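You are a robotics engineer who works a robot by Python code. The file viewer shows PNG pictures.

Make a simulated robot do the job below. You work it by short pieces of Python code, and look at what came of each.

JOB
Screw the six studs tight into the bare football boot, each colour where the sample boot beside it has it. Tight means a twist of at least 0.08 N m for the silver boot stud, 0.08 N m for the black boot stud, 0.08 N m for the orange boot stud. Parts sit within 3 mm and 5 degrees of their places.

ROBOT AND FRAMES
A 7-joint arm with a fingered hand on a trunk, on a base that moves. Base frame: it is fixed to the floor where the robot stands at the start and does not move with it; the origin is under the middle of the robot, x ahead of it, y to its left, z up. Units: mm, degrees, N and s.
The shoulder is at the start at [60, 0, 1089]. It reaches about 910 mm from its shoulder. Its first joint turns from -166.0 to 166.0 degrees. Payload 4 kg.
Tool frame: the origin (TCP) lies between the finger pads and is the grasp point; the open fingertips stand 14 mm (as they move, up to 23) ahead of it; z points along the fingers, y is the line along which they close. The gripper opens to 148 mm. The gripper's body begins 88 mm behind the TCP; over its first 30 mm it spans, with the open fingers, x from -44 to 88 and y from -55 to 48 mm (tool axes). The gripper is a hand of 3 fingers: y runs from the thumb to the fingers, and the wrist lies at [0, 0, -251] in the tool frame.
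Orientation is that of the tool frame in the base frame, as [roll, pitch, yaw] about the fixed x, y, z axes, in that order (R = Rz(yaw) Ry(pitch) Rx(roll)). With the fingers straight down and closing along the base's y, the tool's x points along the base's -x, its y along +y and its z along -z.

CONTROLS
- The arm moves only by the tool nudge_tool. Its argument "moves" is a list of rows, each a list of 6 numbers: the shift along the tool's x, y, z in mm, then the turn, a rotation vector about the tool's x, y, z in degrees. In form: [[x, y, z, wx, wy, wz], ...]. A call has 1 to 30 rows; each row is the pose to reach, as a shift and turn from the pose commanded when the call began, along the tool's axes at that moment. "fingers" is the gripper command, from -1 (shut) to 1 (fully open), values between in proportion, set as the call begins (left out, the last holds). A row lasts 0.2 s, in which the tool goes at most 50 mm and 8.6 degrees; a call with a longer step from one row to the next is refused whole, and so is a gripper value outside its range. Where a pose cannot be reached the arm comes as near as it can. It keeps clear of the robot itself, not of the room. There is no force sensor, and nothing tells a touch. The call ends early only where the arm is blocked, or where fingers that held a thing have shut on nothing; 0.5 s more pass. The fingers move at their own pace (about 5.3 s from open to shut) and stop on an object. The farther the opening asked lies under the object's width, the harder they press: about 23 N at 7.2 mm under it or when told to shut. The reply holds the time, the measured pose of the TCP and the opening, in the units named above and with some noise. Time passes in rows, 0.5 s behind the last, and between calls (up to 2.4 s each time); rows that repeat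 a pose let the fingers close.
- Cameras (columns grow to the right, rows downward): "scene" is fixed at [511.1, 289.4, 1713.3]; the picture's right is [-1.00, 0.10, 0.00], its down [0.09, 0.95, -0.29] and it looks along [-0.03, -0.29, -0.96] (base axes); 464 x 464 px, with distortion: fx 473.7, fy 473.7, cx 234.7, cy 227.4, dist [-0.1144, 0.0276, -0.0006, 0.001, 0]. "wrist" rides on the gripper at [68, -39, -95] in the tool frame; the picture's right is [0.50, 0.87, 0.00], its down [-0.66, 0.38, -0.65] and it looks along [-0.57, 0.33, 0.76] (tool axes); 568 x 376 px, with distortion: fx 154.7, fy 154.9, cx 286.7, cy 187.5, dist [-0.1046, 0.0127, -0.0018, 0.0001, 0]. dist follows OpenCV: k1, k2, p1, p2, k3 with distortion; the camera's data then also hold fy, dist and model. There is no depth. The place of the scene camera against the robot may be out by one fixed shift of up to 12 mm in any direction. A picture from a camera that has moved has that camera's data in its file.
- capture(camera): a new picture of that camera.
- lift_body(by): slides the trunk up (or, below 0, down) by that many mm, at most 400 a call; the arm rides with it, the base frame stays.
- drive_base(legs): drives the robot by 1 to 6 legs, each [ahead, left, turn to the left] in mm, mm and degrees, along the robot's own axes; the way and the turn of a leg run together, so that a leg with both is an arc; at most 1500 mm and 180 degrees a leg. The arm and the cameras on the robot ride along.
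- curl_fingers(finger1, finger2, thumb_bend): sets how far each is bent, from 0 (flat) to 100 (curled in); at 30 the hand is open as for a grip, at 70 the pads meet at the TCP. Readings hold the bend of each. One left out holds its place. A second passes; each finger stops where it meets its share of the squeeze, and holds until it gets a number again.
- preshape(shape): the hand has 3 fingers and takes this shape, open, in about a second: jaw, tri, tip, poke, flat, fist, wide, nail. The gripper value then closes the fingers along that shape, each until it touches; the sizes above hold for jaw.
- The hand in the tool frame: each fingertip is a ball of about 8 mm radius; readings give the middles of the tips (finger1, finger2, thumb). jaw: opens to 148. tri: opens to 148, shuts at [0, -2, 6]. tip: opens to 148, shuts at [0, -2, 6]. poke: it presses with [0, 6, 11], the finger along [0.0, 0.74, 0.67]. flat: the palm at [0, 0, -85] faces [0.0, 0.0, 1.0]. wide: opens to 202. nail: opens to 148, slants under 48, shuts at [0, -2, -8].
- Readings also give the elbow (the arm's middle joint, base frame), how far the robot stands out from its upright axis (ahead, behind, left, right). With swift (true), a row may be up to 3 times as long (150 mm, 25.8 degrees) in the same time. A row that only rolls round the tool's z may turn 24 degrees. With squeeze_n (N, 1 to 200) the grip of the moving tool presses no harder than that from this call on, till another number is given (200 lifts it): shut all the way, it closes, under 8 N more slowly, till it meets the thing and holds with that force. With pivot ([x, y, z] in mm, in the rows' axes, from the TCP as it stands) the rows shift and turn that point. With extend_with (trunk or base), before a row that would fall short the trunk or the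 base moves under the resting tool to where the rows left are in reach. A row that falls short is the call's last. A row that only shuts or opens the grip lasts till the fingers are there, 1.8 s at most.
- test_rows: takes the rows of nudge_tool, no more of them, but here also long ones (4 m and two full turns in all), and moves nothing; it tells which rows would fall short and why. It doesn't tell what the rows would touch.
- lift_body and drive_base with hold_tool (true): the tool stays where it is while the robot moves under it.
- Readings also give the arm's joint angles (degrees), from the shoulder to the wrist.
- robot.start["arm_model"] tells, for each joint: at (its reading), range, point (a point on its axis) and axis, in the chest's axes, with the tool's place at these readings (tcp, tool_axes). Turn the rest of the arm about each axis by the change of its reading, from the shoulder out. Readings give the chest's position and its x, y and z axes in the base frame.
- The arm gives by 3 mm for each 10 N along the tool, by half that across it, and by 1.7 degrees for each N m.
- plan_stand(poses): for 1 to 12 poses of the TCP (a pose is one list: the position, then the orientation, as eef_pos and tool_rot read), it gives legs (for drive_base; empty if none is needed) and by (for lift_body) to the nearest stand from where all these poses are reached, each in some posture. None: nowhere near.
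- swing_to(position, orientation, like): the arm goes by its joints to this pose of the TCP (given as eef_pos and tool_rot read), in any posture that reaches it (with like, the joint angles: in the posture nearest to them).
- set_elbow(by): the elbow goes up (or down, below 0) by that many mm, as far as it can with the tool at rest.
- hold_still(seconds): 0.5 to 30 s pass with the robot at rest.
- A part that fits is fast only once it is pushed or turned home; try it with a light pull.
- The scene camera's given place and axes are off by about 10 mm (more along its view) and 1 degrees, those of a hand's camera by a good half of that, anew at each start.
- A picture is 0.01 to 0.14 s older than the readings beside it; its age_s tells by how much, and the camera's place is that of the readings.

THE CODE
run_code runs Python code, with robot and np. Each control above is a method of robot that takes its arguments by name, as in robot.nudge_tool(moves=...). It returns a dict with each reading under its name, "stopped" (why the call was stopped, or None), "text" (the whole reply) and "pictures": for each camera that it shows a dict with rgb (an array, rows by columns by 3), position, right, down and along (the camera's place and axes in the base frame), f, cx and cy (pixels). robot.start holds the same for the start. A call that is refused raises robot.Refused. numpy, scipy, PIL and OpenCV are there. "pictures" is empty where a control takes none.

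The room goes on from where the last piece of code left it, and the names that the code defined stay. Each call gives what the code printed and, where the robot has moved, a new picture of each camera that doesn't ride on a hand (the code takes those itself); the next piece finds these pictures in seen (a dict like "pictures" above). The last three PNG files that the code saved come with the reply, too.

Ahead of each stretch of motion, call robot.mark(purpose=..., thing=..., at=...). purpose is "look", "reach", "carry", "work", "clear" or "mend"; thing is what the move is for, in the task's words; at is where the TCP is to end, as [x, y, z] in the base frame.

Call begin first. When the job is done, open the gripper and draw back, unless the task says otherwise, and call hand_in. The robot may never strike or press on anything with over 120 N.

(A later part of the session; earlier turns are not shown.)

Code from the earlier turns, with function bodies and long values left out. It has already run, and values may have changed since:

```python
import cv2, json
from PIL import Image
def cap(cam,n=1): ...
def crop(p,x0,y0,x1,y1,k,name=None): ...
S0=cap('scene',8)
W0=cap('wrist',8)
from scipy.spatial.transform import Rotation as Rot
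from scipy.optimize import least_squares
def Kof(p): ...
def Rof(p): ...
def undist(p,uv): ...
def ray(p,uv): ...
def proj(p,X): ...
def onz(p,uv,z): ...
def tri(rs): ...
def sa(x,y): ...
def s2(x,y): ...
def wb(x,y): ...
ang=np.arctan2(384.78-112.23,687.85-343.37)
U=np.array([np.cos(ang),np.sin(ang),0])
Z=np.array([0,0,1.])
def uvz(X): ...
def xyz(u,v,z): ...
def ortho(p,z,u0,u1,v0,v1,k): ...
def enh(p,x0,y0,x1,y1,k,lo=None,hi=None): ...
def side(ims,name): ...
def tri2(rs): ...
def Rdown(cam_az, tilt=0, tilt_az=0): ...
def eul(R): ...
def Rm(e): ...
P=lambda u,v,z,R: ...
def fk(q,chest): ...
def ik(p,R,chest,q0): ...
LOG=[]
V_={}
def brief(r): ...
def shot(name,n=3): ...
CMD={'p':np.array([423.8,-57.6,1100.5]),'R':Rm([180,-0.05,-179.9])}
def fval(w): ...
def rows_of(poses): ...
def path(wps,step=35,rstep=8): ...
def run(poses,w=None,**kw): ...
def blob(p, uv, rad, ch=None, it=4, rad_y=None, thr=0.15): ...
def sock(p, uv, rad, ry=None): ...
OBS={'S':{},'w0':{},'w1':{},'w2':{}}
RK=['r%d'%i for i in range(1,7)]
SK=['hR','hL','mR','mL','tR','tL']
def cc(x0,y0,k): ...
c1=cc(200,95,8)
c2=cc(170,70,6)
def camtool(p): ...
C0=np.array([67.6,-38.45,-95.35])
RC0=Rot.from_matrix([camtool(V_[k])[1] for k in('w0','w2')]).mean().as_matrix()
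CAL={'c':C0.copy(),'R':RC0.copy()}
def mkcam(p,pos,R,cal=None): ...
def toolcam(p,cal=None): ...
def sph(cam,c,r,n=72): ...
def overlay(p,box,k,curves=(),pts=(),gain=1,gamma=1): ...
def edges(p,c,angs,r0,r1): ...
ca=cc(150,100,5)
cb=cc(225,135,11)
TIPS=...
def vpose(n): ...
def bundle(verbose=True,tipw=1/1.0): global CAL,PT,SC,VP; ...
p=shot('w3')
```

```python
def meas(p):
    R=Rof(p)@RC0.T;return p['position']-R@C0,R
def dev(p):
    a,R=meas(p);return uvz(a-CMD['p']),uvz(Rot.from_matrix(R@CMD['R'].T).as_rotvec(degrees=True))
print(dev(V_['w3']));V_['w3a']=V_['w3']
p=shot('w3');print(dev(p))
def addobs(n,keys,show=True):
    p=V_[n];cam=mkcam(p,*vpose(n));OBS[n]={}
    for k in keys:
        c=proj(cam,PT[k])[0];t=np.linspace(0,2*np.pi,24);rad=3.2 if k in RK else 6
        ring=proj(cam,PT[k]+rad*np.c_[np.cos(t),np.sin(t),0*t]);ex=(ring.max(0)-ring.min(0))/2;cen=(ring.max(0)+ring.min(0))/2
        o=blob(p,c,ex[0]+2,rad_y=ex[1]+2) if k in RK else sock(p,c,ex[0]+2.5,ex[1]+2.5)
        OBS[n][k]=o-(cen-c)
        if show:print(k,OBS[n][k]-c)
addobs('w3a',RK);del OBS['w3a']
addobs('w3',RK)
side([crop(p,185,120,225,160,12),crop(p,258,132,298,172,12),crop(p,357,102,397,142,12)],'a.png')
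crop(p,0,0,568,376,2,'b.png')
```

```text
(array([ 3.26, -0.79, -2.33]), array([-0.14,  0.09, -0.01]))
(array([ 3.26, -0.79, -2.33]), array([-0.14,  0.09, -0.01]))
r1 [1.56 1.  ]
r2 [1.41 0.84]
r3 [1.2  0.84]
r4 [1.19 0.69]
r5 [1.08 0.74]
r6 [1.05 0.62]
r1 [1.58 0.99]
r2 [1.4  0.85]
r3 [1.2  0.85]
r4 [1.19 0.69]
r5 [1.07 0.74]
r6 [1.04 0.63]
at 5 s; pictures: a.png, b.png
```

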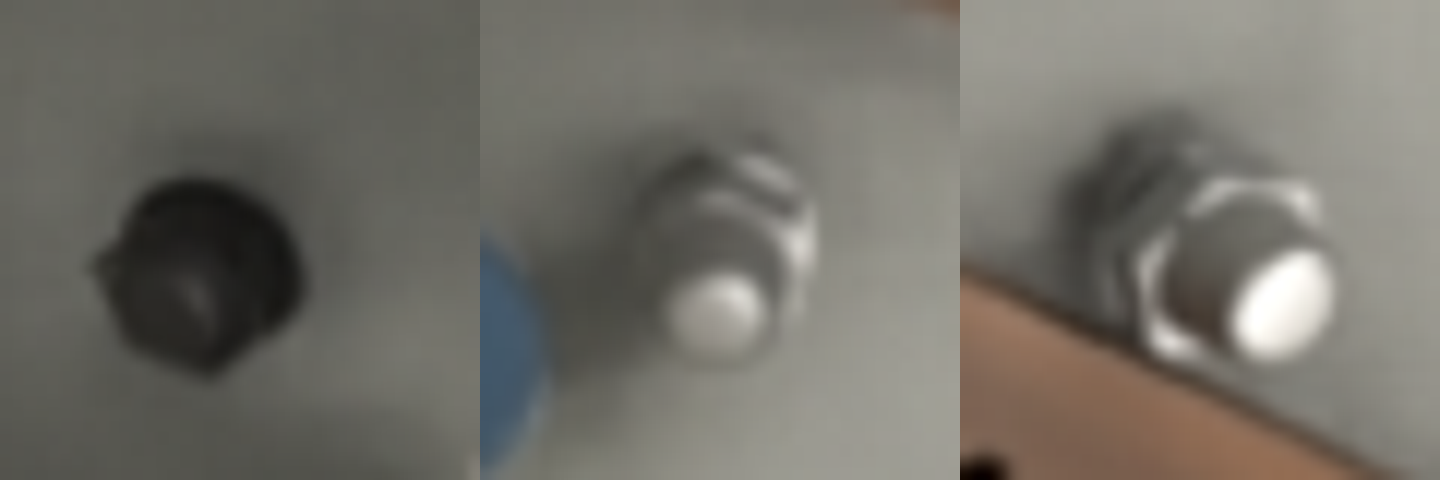

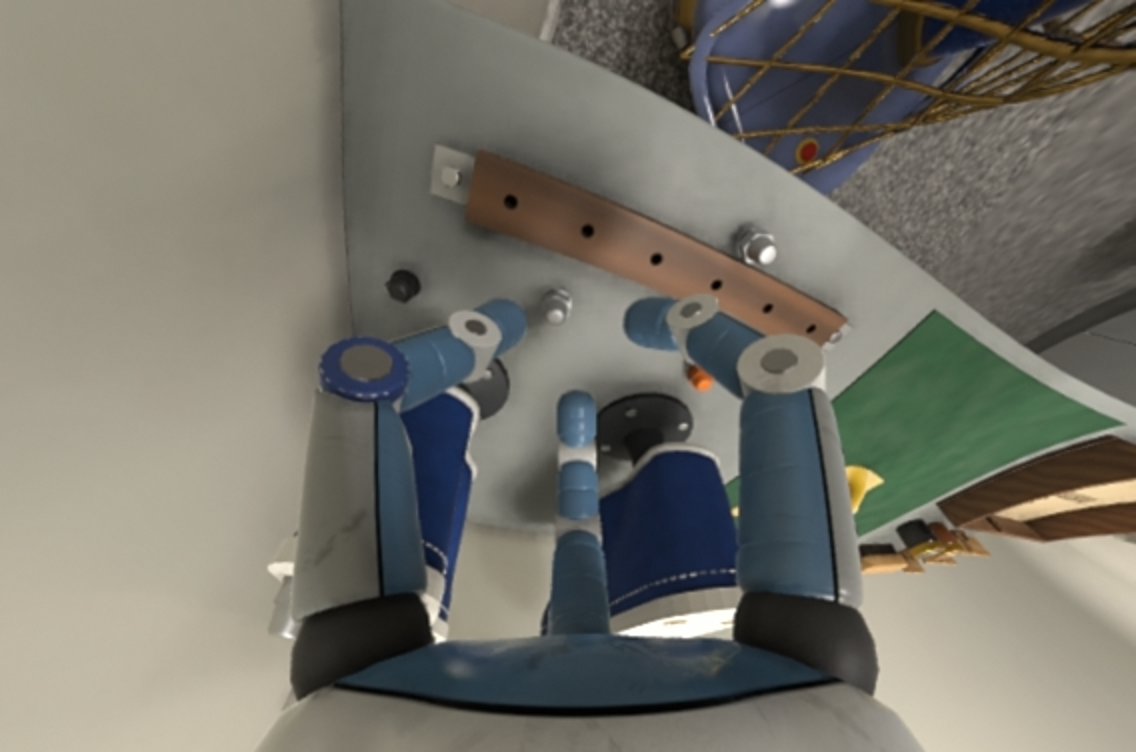

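```python
for r in [robot.start]+LOG:
    a,R,_=fk(r['joint angles'],np.zeros(3));A=np.array(r['chest axes']).T
    print(uvz(A@a+r['chest position']-np.array(r['eef_pos'])),r['chest position'],r['chest axes'][2],r['robot x, y, heading'])
OBS['w3']['S1']=cc(258,132,12)(716-480,312);OBS['w3']['S2']=cc(357,102,12)(1283-960,304)
V_['w3']['contact']=True
bundle()
```

```text
[ 0.38 -0.29  0.62] [0.5, 0.5, 1089.5] [0.0, 0.0, 1.0] [2.8, -2.3, 0.2]
[-0.54  0.35  1.83] [75.8, 48.5, 1089.7] [-0.0004, -0.0001, 1.0] [76.1, 51.0, 0.1]
[-0.63  0.06  0.6 ] [75.9, 48.6, 1089.7] [-0.0003, 0.0, 1.0] [76.1, 51.0, 0.1]
[-0.36  1.02  1.5 ] [76.0, 49.1, 1088.9] [0.0002, 0.0001, 1.0] [76.1, 51.0, 0.1]
S rms px 0.07 max S1 0.26 
w0 rms px 0.06 max r6 0.13 [ 0.27  0.45  0.6   0.05 -0.06  0.03]
w1 rms px 0.11 max S1 0.36 [-0.07  0.01  0.01  0.    0.01  0.07]
w2 rms px 0.1 max S1 0.29 [ 0.23  0.43 -0.11  0.09 -0.05 -0.03]
w3 rms px 0.13 max S1 0.34 [-0.19 -0.57  0.01 -0.04  0.03 -0.01]
tip w0 0 0.29 0.96
tip w0 1 -0.38 0.35
tip w0 2 0.27 0.23
tip w2 0 0.17 0.32
tip w2 1 0.1 0.49
tip w2 2 -0.3 0.47
cal [-3.13  0.51  4.71 -0.7  -0.13  0.5  -5.67  3.48 -1.75  0.4  -1.2  -1.85  1.04 -4.04 -0.24]
sd  [0.43 0.36 0.62 0.14 0.13 0.14 3.87 4.15 3.39 0.26 0.24 0.19 0.19 0.99 0.94]
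r1 [ 396.31 -416.39  790.96] [0.64 0.61 1.  ]
r2 [ 397.3  -376.54  790.96] [0.56 0.6  1.  ]
r3 [ 398.29 -336.74  790.95] [0.52 0.63 1.  ]
r4 [ 399.29 -296.77  790.95] [0.52 0.68 0.99]
r5 [ 400.2  -256.79  790.96] [0.54 0.76 0.99]
hR [ 515.53 -288.78  929.76] [0.73 0.92 0.93]
hL [ 516.63 -250.88  929.78] [0.73 1.   0.93]
mR [ 641.58 -300.02  929.76] [1.09 1.2  0.95]
mL [ 642.99 -246.08  929.76] [1.08 1.27 0.95]
tR [ 697.31 -297.22  929.75] [1.25 1.34 0.95]
tL [ 698.93 -251.23  929.76] [1.24 1.4  0.95]
S1 [ 444.04 -378.22  799.71] [0.87 0.85 1.73]
S2 [ 372.34 -287.36  800.62] [0.64 0.87 1.42]
r6 [ 401.21 -216.75  790.98] [0.61 0.87 1.  ]
at 5 s; pictures: none, as the robot has not moved
```

```python
def camv(n): return SC if n=='S' else mkcam(V_[n],*(VP[n] if n in VP else vpose(n)))
h=lambda x,y:((x+.5)/2-.5,(y+.5)/2-.5)
X,e=tri([ray(SC,(930/3-.33,808/3-.33)),ray(camv('w0'),wb(1350,82)),ray(camv('w1'),c1(1295,129)),ray(camv('w2'),h(826,259)),ray(camv('w3'),h(936,310))]);print('mat',uvz(X),e)
X,e=tri([ray(SC,s2(876,12)),ray(camv('w0'),wb(68,190)),ray(camv('w1'),c1(136,234)),ray(camv('w2'),h(401,92))]);print('corner',uvz(X),e)
c3=cc(150,60,5)
X,e=tri([ray(SC,sa(718,790)),ray(camv('w1'),c1(879,502)),ray(camv('w3'),c3(1011,661))]);print('O1',uvz(X),e)
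X,e=tri([ray(SC,sa(110,188)),ray(camv('w1'),c1(347,558)),ray(camv('w2'),c2(301,402)),ray(camv('w3'),c3(259,414))]);print('B1',uvz(X),e)
X,e=tri([ray(SC,sa(579,1243)),ray(camv('w1'),c1(1004,667)),ray(camv('w0'),wb(1032,627))]);print('B2',uvz(X),e)
def circ(c,r,n=36,ph=0,R=np.eye(3)):
    t=np.linspace(0,2*np.pi,n,endpoint=False)+np.radians(ph);return c+r*np.c_[np.cos(t),np.sin(t),0*t]@R.T
def rect(cam,X,half=18,k=14,up=Z,gain=1,gamma=1):
    # virtual view centred on X, scale in mm at X
    d=X-cam['position'];d/=np.linalg.norm(d);rt=np.cross(d,up);rt/=np.linalg.norm(rt);dn=np.cross(d,rt)
    g=np.arange(-half,half,1/k);gx,gy=np.meshgrid(g,g)
    m=proj(cam,(X+gx[...,None]*rt+gy[...,None]*dn).reshape(-1,3)).reshape(*gx.shape,2).astype(np.float32)
    a=cv2.remap(cam['rgb'].astype(np.float32),m[...,0],m[...,1],cv2.INTER_LANCZOS4)
    print('view elevation',np.degrees(np.arcsin(-d@up)).round(1))
    return Image.fromarray((255*(np.clip(a*gain,0,255)/255)**gamma).astype(np.uint8))
sS2=onz(camv('w2'),c2(338,945),938);print(uvz(sS2))
sB=onz(camv('w2'),c2(362,1160),937);sO=onz(camv('w2'),c2(350,1222),937)
side([rect(camv('w2'),sS2),rect(camv('w3'),PT['S2']-12*Z),rect(camv('w3'),PT['S1']-12*Z)],'a.png')
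sS1=sS2+(PT['hR']-PT['hL'])
side([rect(camv('w3'),sS1),rect(camv('w2'),sB),rect(camv('w2'),sO)],'b.png')
Image.fromarray(ortho(SC,929.8,440,800,-540,-180,3)).save('c.png')
```

```text
mat [ 353.94 -120.15  781.26] [0.7, 0.9, 0.9, 1.1, 0.6]
corner [ 330.76 -502.45  776.77] [0.8, 0.4, 0.5, 0.2]
O1 [ 463.4  -263.48  796.76] [0.4, 0.7, 0.5]
B1 [ 459.69 -467.28  789.19] [0.2, 0.1, 0.4, 0.6]
B2 [ 554.92 -215.83  788.13] [0.1, 0.5, 0.5]
[ 511.08 -414.68  938.  ]
view elevation 31.6
view elevation 55.6
view elevation 61.6
view elevation 5.5
view elevation 20.7
view elevation 17.5
at 5 s; pictures: a.png, b.png, c.png
```

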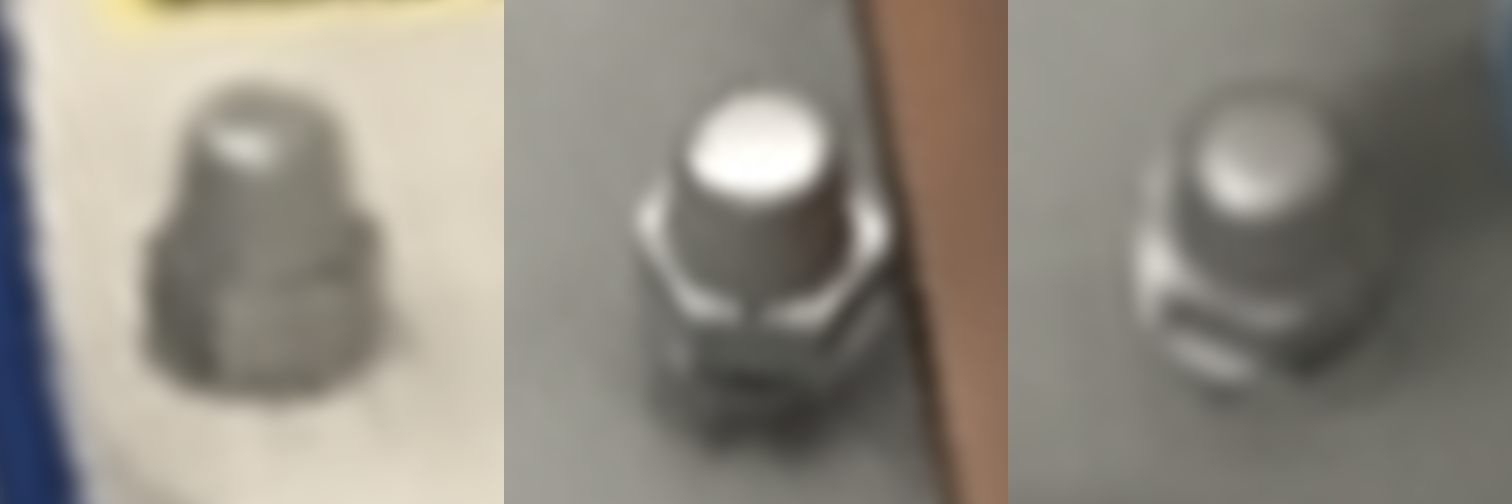

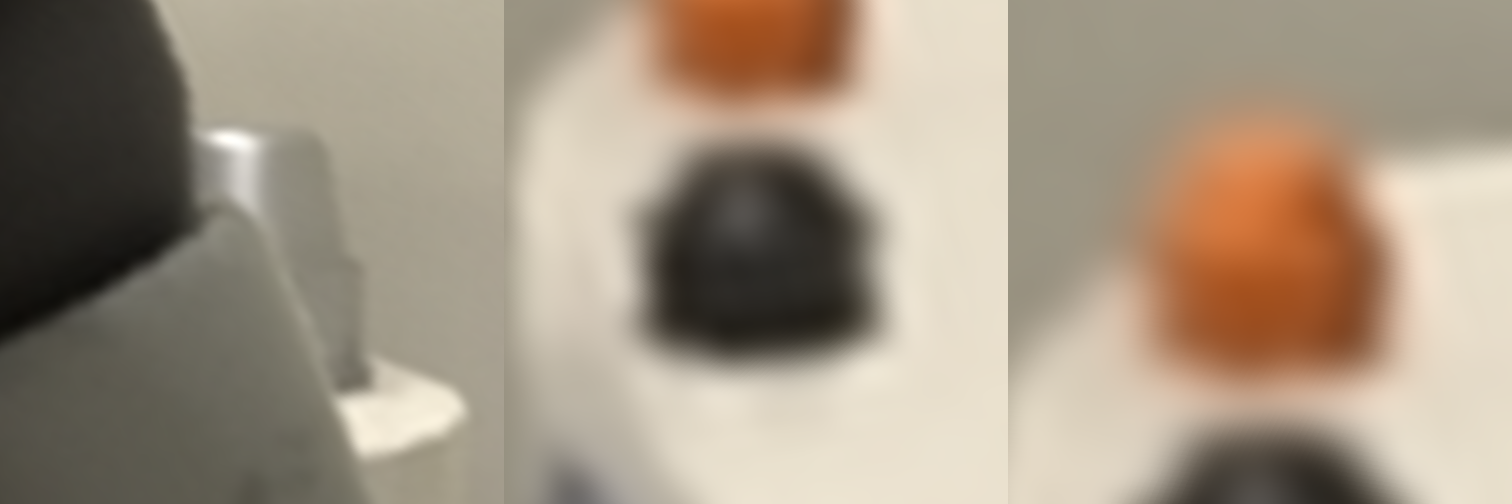

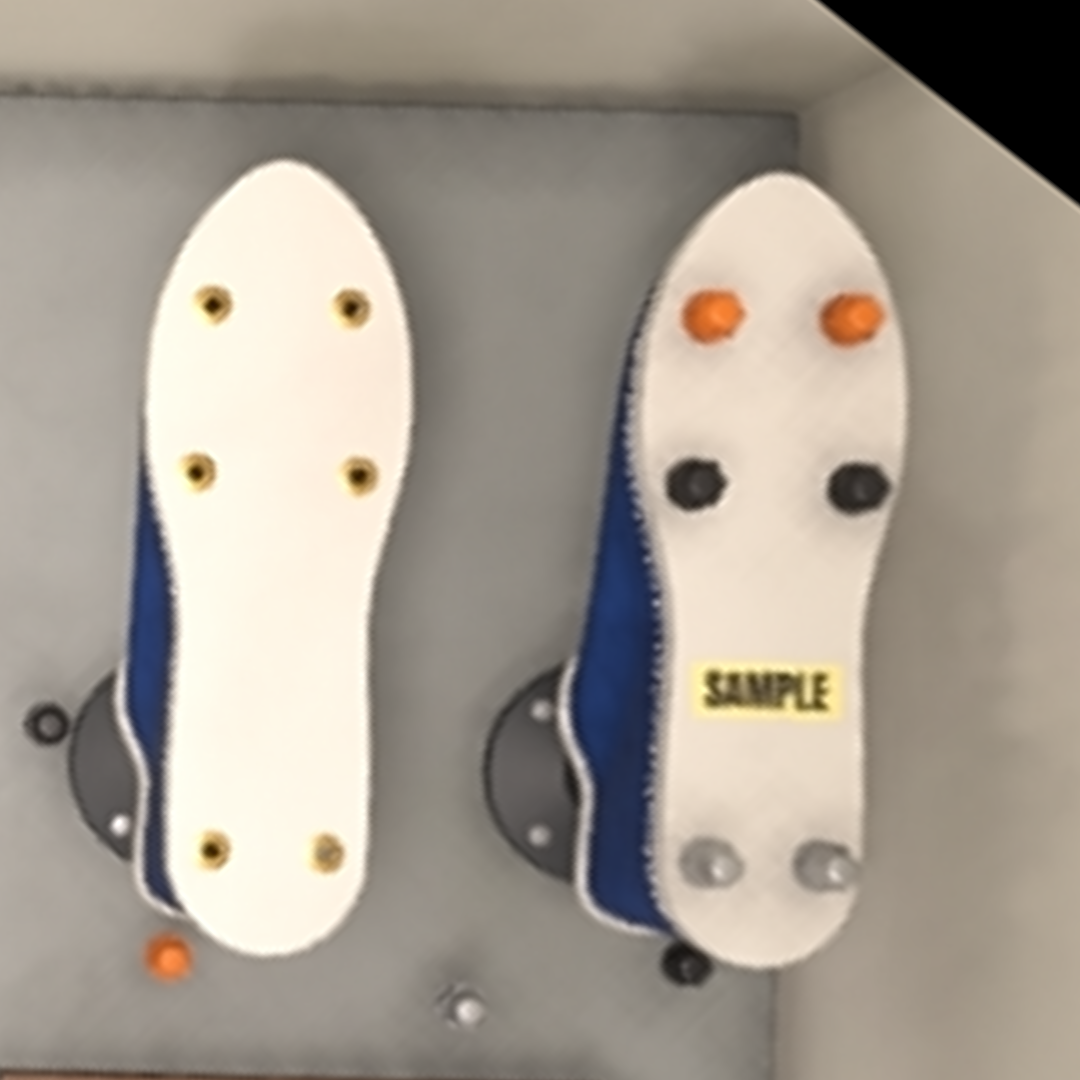

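```python
HH={'S':18.,'B':13.,'O':15.};HEX=9.5;THR=5.
def studcurves(cam,base,ph,kind,R=np.eye(3)):
    # base: middle of the hex underside; ph: table azimuth of a flat's normal
    a=R[:,2];p_=np.degrees(ang)+ph+30
    cs=[circ(base,9.24,6,p_,R),circ(base+a*HEX,9.24,6,p_,R),circ(base+a*HEX,7,36,0,R),circ(base+a*(HH[kind]-.7),4.8,36,0,R),circ(base-a*THR,2.5,18,0,R)]
    return [(proj(cam,c),col) for c,col in zip(cs,[(0,160,255),(255,0,0),(255,255,0),(0,255,0),(255,0,255)])]
def around(cam,X,half,k,curves=(),pts=(),**kw):
    c=proj(cam,X)[0].round().astype(int);return overlay(cam,(c[0]-half,c[1]-half,c[0]+half,c[1]+half),k,curves,pts,**kw)
cam=camv('w3')
def top(cam,X,half=16,k=14,**kw):
    u,v,z=uvz(X);return Image.fromarray(ortho(cam,z,u-half,u+half,v-half,v+half,k))
b1=xyz(444,-378.2,782.7);b2=xyz(372.3,-287.4,782.7)
side([top(cam,b1+HEX*Z),top(cam,b2+HEX*Z),top(cam,xyz(459.7,-467.3,792))],'a.png')
side([around(cam,b1+8*Z,18,14,studcurves(cam,b1,35,'S')),around(cam,b2+8*Z,18,14,studcurves(cam,b2,20,'S')),around(cam,xyz(459.7,-467.3,790),18,14,studcurves(cam,xyz(459.7,-467.3,782.7),20,'B'))],'b.png')
```

```text
at 5 s; pictures: a.png, b.png
```

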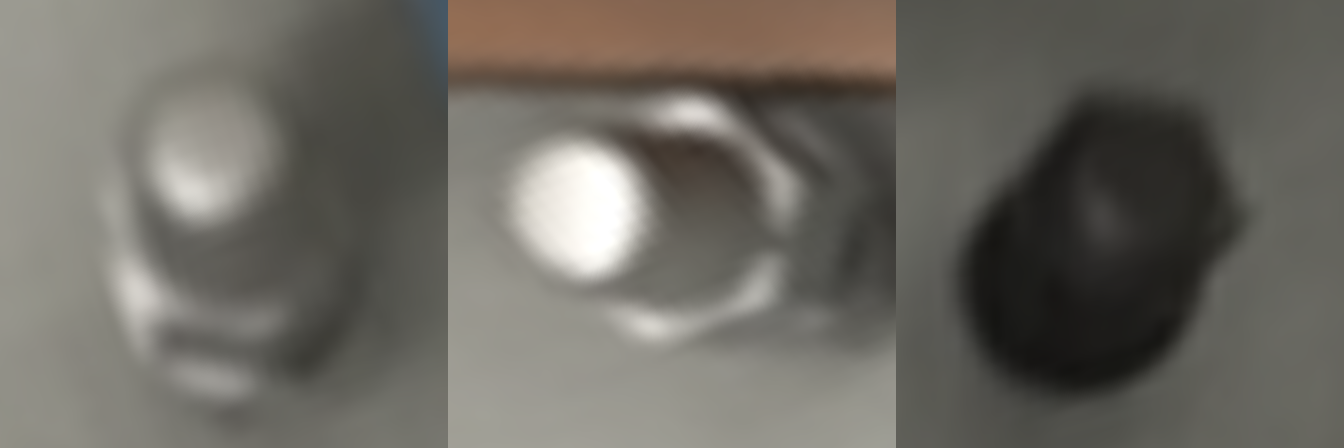

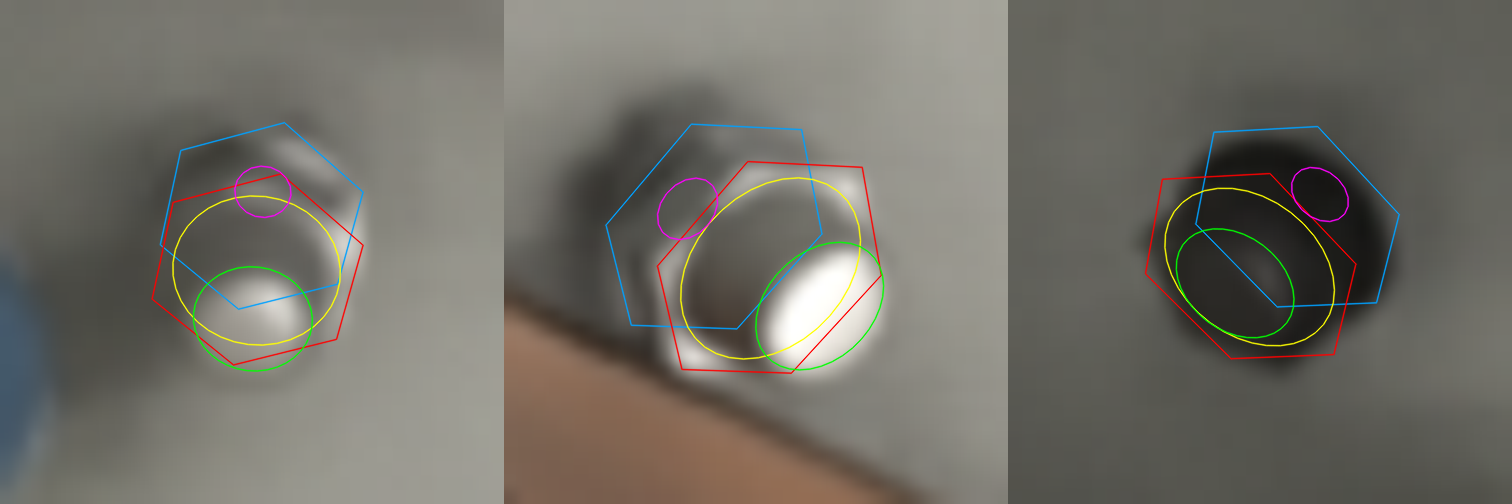

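```python
tc=toolcam(V_['w3'])
def onplane(cam,uv,n,d0):
    o,d=ray(cam,uv);n=np.array(n,float);return o+d*(d0-o@n)/(d@n)
for hw in(10,12):
    print('thumb pip',onplane(tc,c3(167,605),[1,0,0],hw+1),'dip',onplane(tc,c3(440,517),[1,0,0],hw),'rim',onplane(tc,c3(52,620),[1,0,0],hw),onplane(tc,c3(272,620),[1,0,0],hw))
    print('  open pip',onplane(tc,h(313,361),[1,0,0],hw+1),'dip',onplane(tc,h(338,272),[1,0,0],hw))
print('base',onplane(tc,h(360,625),[1,0,0],0))
# collars
for n,px in [('w0',wb(895,602)),('w1',c1(890,620)),('w2',c2(890,683)),('w3',c3(985,822))]:
    print(n,uvz(onplane(camv(n),px,U,485)))
print(tri([ray(camv('w0'),wb(895,602)),ray(camv('w1'),c1(890,620))]))
# overlay of a boot outline at several heights
sole=np.array([(278,955),(320,945),(352,915),(368,865),(370,760),(370,640),(382,570),(405,490),(413,400),(405,320),(380,255),(335,185),(285,160),(240,178),(190,240),(158,310),(147,390),(152,470),(172,560),(178,630),(168,750),(165,850),(178,905),(220,943)],float)
SOLE=np.c_[800-sole[:,1]/3,-180-sole[:,0]/3]
def soleat(z,dv=0,du=0): return np.array([xyz(u+du,v+dv,z) for u,v in SOLE])
ims=[]
for n,box,k in(('w2',(190,140,370,290),5),('w3',(190,170,380,325),5)):
    cam=camv(n);ims.append(overlay(cam,box,k,[(proj(cam,soleat(z,dv,du)),c) for z,c in((929.8,(255,0,0)),(840,(0,255,0)),(820,(255,255,0))) for dv,du in((0,0),(-165,-4.2))]))
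side(ims,'a.png')
overlay(SC,(10,165,230,370),6,[(proj(SC,soleat(z,dv,du)),c) for z,c in((929.8,(255,0,0)),(840,(0,255,0)),(820,(255,255,0))) for dv,du in((0,0),(-165,-4.2))]).save('b.png')
s=dict(SC);s['rgb']=cap('scene',3)['rgb'];a,R=VP['w3']
overlay(s,(135,120,245,240),10,[(proj(s,circ(a+R[:,2]*z,r_)),c) for z,r_,c in((-92,48,(255,0,0)),(-115,42,(0,255,0)),(-136,32,(0,0,255)))]).save('c.png')
```

```text
thumb pip [ 11.   -55.99 -43.34] dip [ 10.   -38.63 -15.87] rim [ 10.   -62.64 -48.06] [ 10.   -48.42 -39.82]
  open pip [ 11.   -64.11 -47.98] dip [ 10.   -76.01 -17.63]
thumb pip [ 13.   -55.32 -45.11] dip [ 12.   -38.61 -18.62] rim [ 12.   -61.74 -49.63] [ 12.   -48.04 -41.69]
  open pip [ 13.   -63.13 -49.58] dip [ 12.   -74.61 -20.31]
base [  0.   -38.91 -84.84]
w0 [ 485.   -268.18  837.39]
w1 [ 485.   -266.77  839.63]
w2 [ 485.   -276.89  837.53]
w3 [ 485.   -271.36  838.65]
(array([549.9 ,  94.57, 832.69]), [0.9, 0.9])
at 5 s; pictures: a.png, b.png, c.png
```

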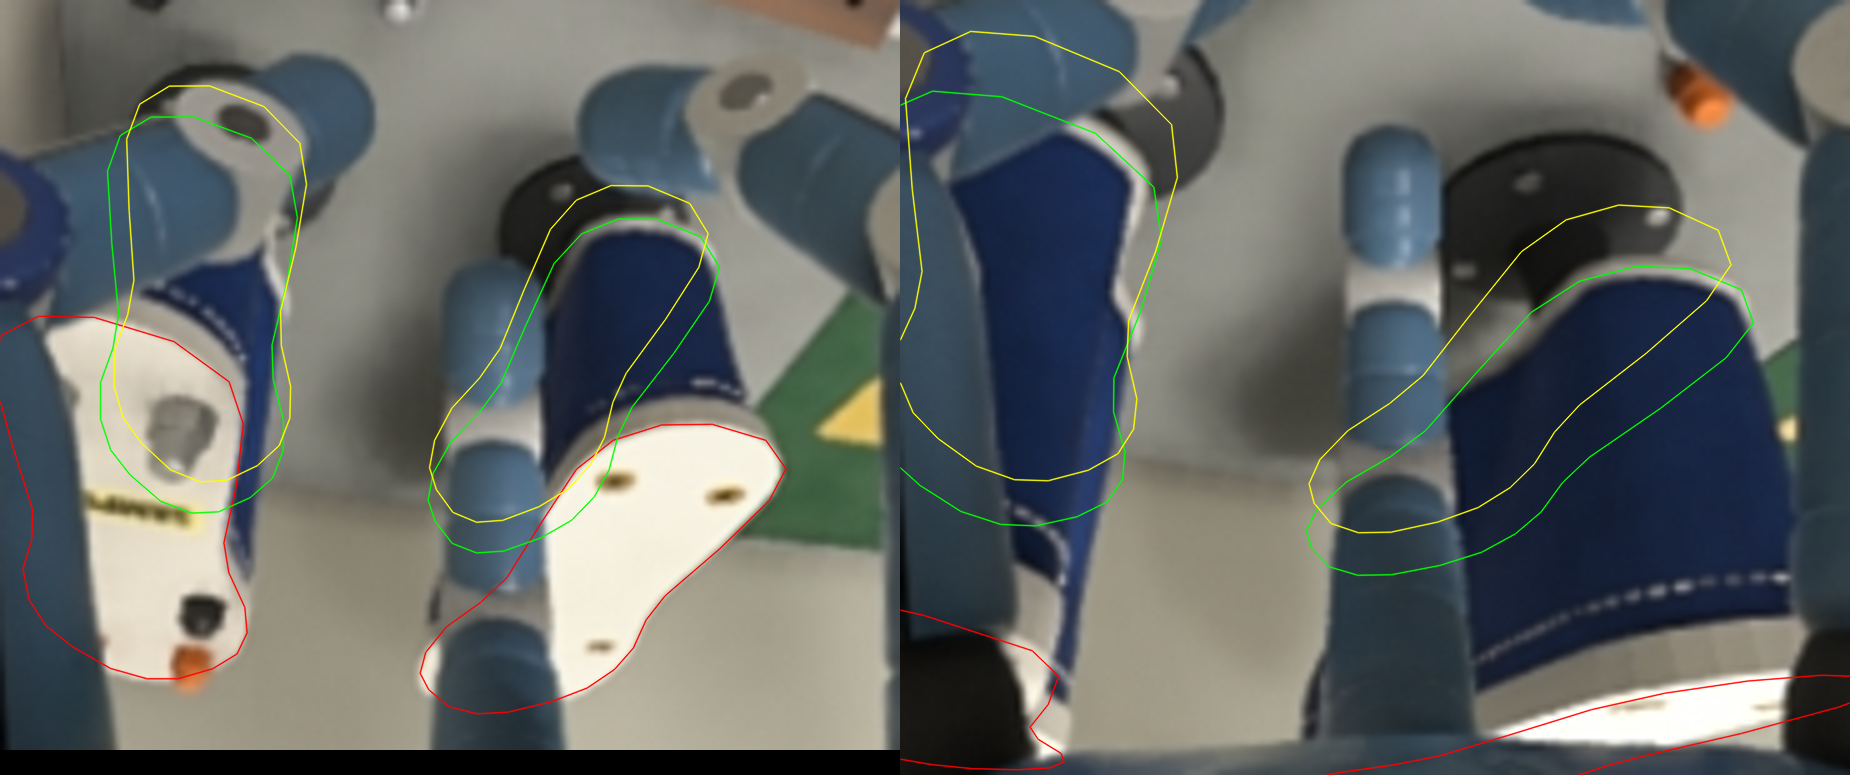

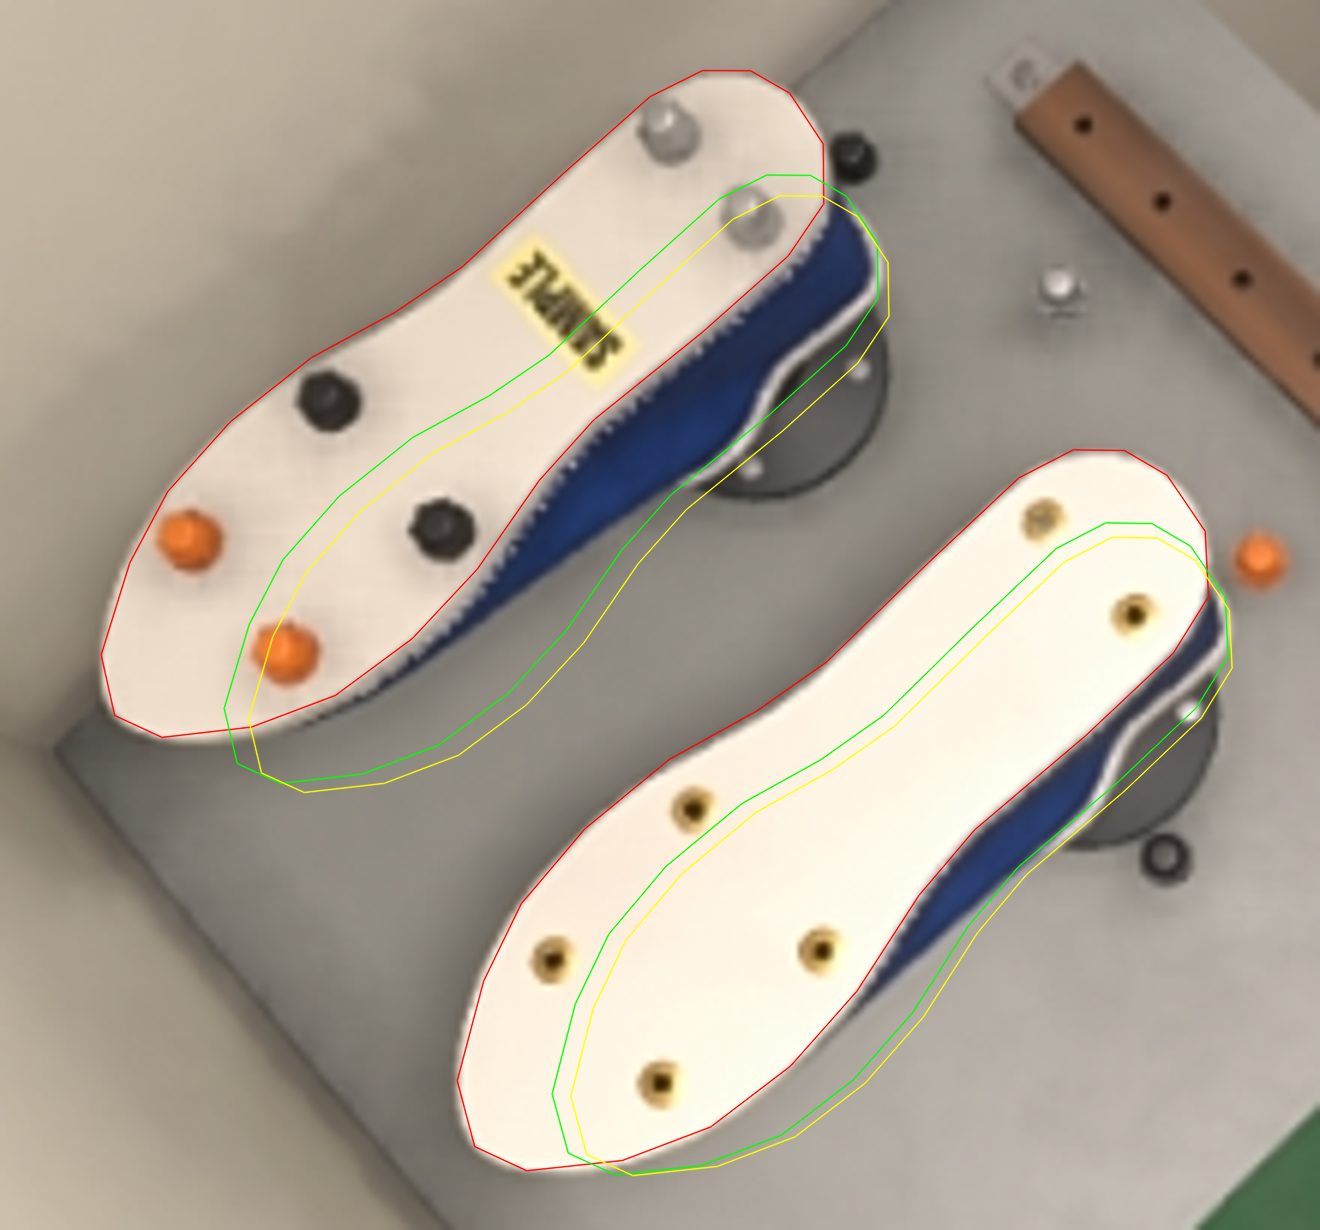

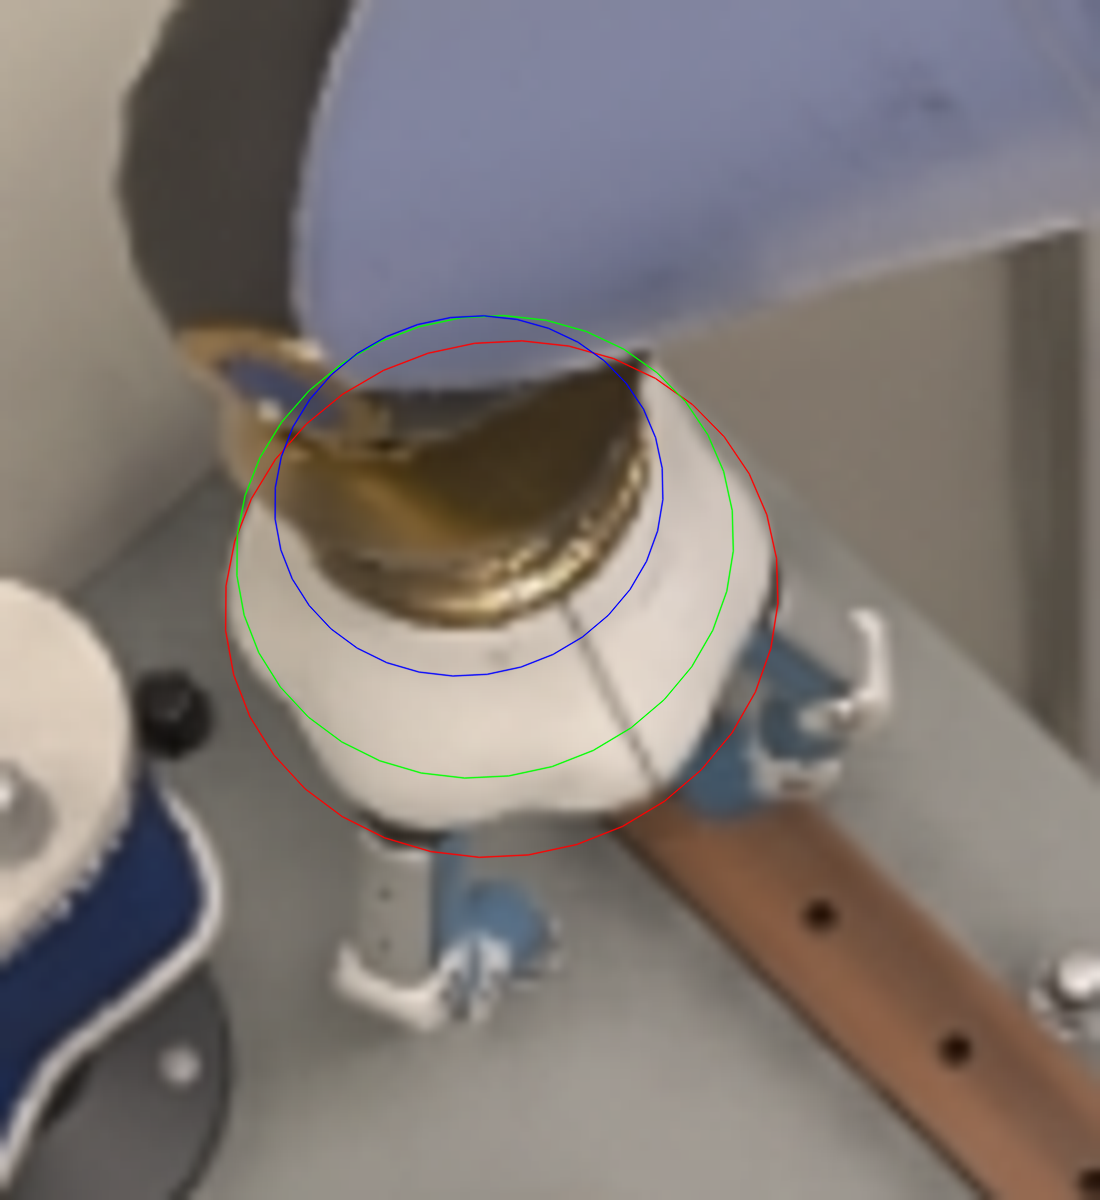

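```python
TZ=778.
FD=np.array([[.866,.5,0],[-.866,.5,0],[0,-1,0]])
def handsph(w):
    S=[];names=[]
    ws=np.broadcast_to(w,3)
    for i,d in enumerate(FD):
        w=ws[i]
        J=[(37,-88,11.5),(np.interp(w,[0,44,148],[50,55.5,64]),-44,12),(np.interp(w,[0,44,148],[21,38.6,75]),-17,10.5),(8+w/2,6,8.5)]
        for a,b in zip(J[:-1],J[1:]):
            for t in np.linspace(0,1,6):
                q=np.array(a)*(1-t)+np.array(b)*t;S.append([*(d[:2]*q[0]),q[1],q[2]]);names.append('f%d z%d'%(i,q[1]))
    for z,r_ in((-87,46),(-97,48),(-110,47),(-123,45),(-136,44),(-160,33),(-190,33),(-220,35),(-251,38)):
        for t in np.linspace(0,2*np.pi,36,endpoint=False): S.append([(r_-2)*np.cos(t),(r_-2)*np.sin(t),z,2]);names.append('palm z%d'%z)
    S.append([72,-41,-104,20]);names.append('cam');S.append([55,-32,-130,14]);names.append('cam')
    return np.array(S),names
def polyd(P2,poly):
    a=poly;b=np.roll(poly,-1,0);ab=b-a;ap=P2[:,None]-a;t=np.clip((ap*ab).sum(2)/(ab*ab).sum(1),0,1)
    d=np.linalg.norm(ap-t[...,None]*ab,axis=2).min(1)
    c=((a[:,1]>P2[:,1:])!=(b[:,1]>P2[:,1:]))&(P2[:,:1]<ab[:,0]*(P2[:,1:]-a[:,1])/(ab[:,1]+1e-9)+a[:,0])
    return np.where(c.sum(1)%2,-d,d)
def prism(d2,z,z0,z1):
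    dz=np.maximum(z0-z,z-z1);return np.hypot(np.maximum(d2,0),np.maximum(dz,0))+np.minimum(np.maximum(d2,dz),0)
STUDS={'S1':(444,-378.2,TZ),'S2':(372.3,-287.4,TZ),'O1':(463.4,-263.5,TZ),'B1':(459.7,-467.3,TZ),'B2':(555,-215.8,TZ)}
def clear(p,R,w,skip=(),n=3):
    S,names=handsph(w);X=uvz(p+S[:,:3]@R.T);D={}
    for nm,o in(('bare',np.array([0,0])),('sample',np.array([-4.2,-165]))):
        D[nm]=prism(polyd(X[:,:2]-o,SOLE),X[:,2],np.interp(X[:,0],[600,700,750],[835,872,890]),930)
        rr=np.linalg.norm(X[:,:2]-o-[541,-269.5],axis=1)
        D[nm+' stand']=np.minimum(prism(rr-43,X[:,2],TZ-9,TZ+6),prism(rr-16,X[:,2],TZ,850))
    D['sample studs']=np.min([prism(np.linalg.norm(X[:,:2]-uvz(PT[k])[:2]-[-4.2,-165],axis=1)-8.7,X[:,2],930,948) for k in SK],0)
    D['rack']=prism(polyd(X[:,:2],np.array([(380.5,-436),(411,-437),(417,-197),(386.5,-196)])),X[:,2],TZ-9,791)
    D['side wall']=X[:,1]-(-513-0.025*(X[:,0]-330));D['back wall']=806+0.025*(X[:,1]+521)-X[:,0]
    D['table']=X[:,2]-TZ
    for k,(u,v,z) in STUDS.items(): D[k]=prism(np.hypot(X[:,0]-u,X[:,1]-v)-8.7,X[:,2],z,z+HH[k[0]]+(5 if z<800 else 0))
    out=[(round(float((d-S[:,3]).min()),1),k,names[(d-S[:,3]).argmin()]) for k,d in D.items() if k not in skip]
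    return sorted(out)[:n]
def pathclear(poses,w,skip=()):
    pp=[(CMD['p'],CMD['R'])]+list(poses);best={}
    for (a,Ra),(b,Rb) in zip(pp[:-1],pp[1:]):
        for t in(.33,.67,1):
            for c in clear(a+(b-a)*t,Ra@Rot.from_rotvec(t*Rot.from_matrix(Ra.T@Rb).as_rotvec()).as_matrix(),w,skip):
                if c[1] not in best or c<best[c[1]]:best[c[1]]=c
    return sorted(best.values())[:4]
print('stand',uvz(onz(camv('w3'),c3(865,684),TZ)),uvz(onz(camv('w3'),c3(983,755),TZ+3)),uvz(onz(SC,sa(620,1160),TZ+3)))
print('room corner',uvz(tri2([ray(SC,(0,283)),ray(SC,(15,289)),ray(camv('w0'),(257.0,260)),ray(camv('w0'),(251.0,318))])))
for az,t,ta in[(165,0,0),(165,4,140),(165,6,140),(105,0,0),(105,3,140),(225,0,0),(200,0,0)]:
    R=Rdown(az,t,ta);print('S1',az,t,clear(xyz(444,-378.2,790)-6*R[:,2],R,28,('S1','table')))
for nm in('O1','B1','B2'):
  u,v,_=STUDS[nm]
  for t in(10,15,20,25,30):
    best=max((clear(xyz(u,v,790)-6*Rdown(az,t,ta)[:,2],Rdown(az,t,ta),26,(nm,'table','bare stand','sample stand'),1),az,ta) for az in range(60,230,10) for ta in range(70,200,10))
    print(nm,t,best)
```

```text
stand [ 500.35 -286.24  778.  ] [ 515.4  -231.57  781.  ] [ 535.72 -223.35  781.  ]
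room corner [ 803.45 -525.77    0.  ]
S1 165 0 [(-0.4, 'sample', 'f1 z-44'), (6.5, 'rack', 'f2 z1'), (25.6, 'sample studs', 'palm z-136')]
S1 165 4 [(2.5, 'sample', 'f1 z-44'), (6.0, 'rack', 'f2 z-3'), (34.6, 'sample studs', 'palm z-123')]
S1 165 6 [(4.0, 'sample', 'f1 z-44'), (5.8, 'rack', 'f2 z-3'), (36.2, 'sample stand', 'f1 z-3')]
S1 105 0 [(0.0, 'rack', 'f2 z1'), (6.8, 'sample', 'palm z-97'), (25.6, 'sample studs', 'palm z-136')]
S1 105 3 [(-0.5, 'rack', 'f2 z1'), (11.1, 'sample', 'f1 z-44'), (32.0, 'bare', 'f0 z-44')]
S1 225 0 [(0.0, 'rack', 'f0 z1'), (6.8, 'sample', 'palm z-97'), (25.6, 'sample studs', 'palm z-136')]
S1 200 0 [(4.3, 'rack', 'f0 z1'), (6.7, 'sample', 'palm z-97'), (25.4, 'sample studs', 'palm z-136')]
O1 10 ([(-9.7, 'bare', 'palm z-97')], 220, 170)
O1 15 ([(-0.7, 'bare', 'palm z-87')], 220, 170)
O1 20 ([(4.8, 'rack', 'f2 z-22')], 100, 150)
O1 25 ([(5.3, 'rack', 'f2 z-22')], 100, 120)
O1 30 ([(4.9, 'rack', 'f2 z-22')], 100, 110)
B1 10 ([(-3.4, 'sample', 'palm z-97')], 160, 190)
B1 15 ([(1.7, 'sample', 'palm z-87')], 160, 170)
B1 20 ([(6.7, 'sample', 'palm z-87')], 150, 160)
B1 25 ([(12.0, 'side wall', 'f1 z-44')], 140, 160)
B1 30 ([(16.6, 'sample', 'f1 z-22')], 140, 150)
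B2 10 ([(-8.8, 'bare', 'palm z-97')], 150, 90)
B2 15 ([(-3.9, 'bare', 'f2 z-44')], 150, 100)
B2 20 ([(0.4, 'bare', 'f2 z-38')], 150, 100)
B2 25 ([(4.5, 'bare', 'f2 z-38')], 150, 80)
B2 30 ([(8.5, 'bare', 'f2 z-27')], 150, 80)
at 5 s; pictures: none, as the robot has not moved
```

```python
def ease(wps,vmax=30,rmax=8,tail=(0.5,0.2),head=(0.5,)):
    # flowing path through waypoints, with short first and last rows
    P_=[(CMD['p'],CMD['R'])]
    for w in wps:P_.append((np.array(w[0],float),P_[-1][1] if w[1] is None else w[1]))
    L=[];RV=[]
    for (a,Ra),(b,Rb),w in zip(P_[:-1],P_[1:],wps):
        rv=Rot.from_matrix(Ra.T@Rb).as_rotvec();RV.append(rv)
        L.append(max(np.linalg.norm(b-a)/(w[2] if len(w)>2 else vmax),np.degrees(np.linalg.norm(rv))/rmax,1e-6))
    T=sum(L);n=max(0,int(np.ceil(T-sum(tail)-sum(head))));st=np.r_[head,np.ones(n),tail];s=np.cumsum(st)/st.sum()*T;cl=np.r_[0,np.cumsum(L)]
    out=[]
    for t in s:
        i=min(np.searchsorted(cl,t,'right')-1,len(L)-1);f=min((t-cl[i])/L[i],1)
        out.append((P_[i][0]+(P_[i+1][0]-P_[i][0])*f,P_[i][1]@Rot.from_rotvec(RV[i]*f).as_matrix()))
    return out
ps=ease([(xyz(441,-377,822),Rdown(173))],vmax=12)
print(len(ps),pathclear(ps,44))
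r=run(ps,w=30)
p=shot('w4');print(dev(p));p['contact']=True
crop(p,0,0,568,376,2,'a.png')
cam=camv('w4');side([around(cam,b1+8*Z,40,9,studcurves(cam,b1,50,'S')),rect(cam,b1+7*Z,18,20)],'b.png')
```

```text
6 [(7.6, 'sample', 'f1 z-44'), (15.1, 'S1', 'f1 z6'), (18.8, 'rack', 'f2 z6'), (30.3, 'sample studs', 'palm z-97')]
t 6.5 uvz [ 441.33 -376.97  822.2 ] rot [-179.7, 0.1, -178.9] w 29.7 q [-11.5, 42.8, -26.3, 107.8, 30.3, 36.1, -124.7] stop None
   meas-cmd [0.33 0.03 0.2 ] [-0.3   0.1  -0.25] tips [[19.9, 10.9, 5.9], [-20.0, 11.4, 5.5], [-0.3, -22.6, 6.0]] chest [75.9, 49.2, 1088.9]
(array([-0.88,  0.64, -1.39]), array([-0.23,  0.13, -0.05]))
view elevation 57.1
at 7 s; pictures: scene, a.png, b.png
```

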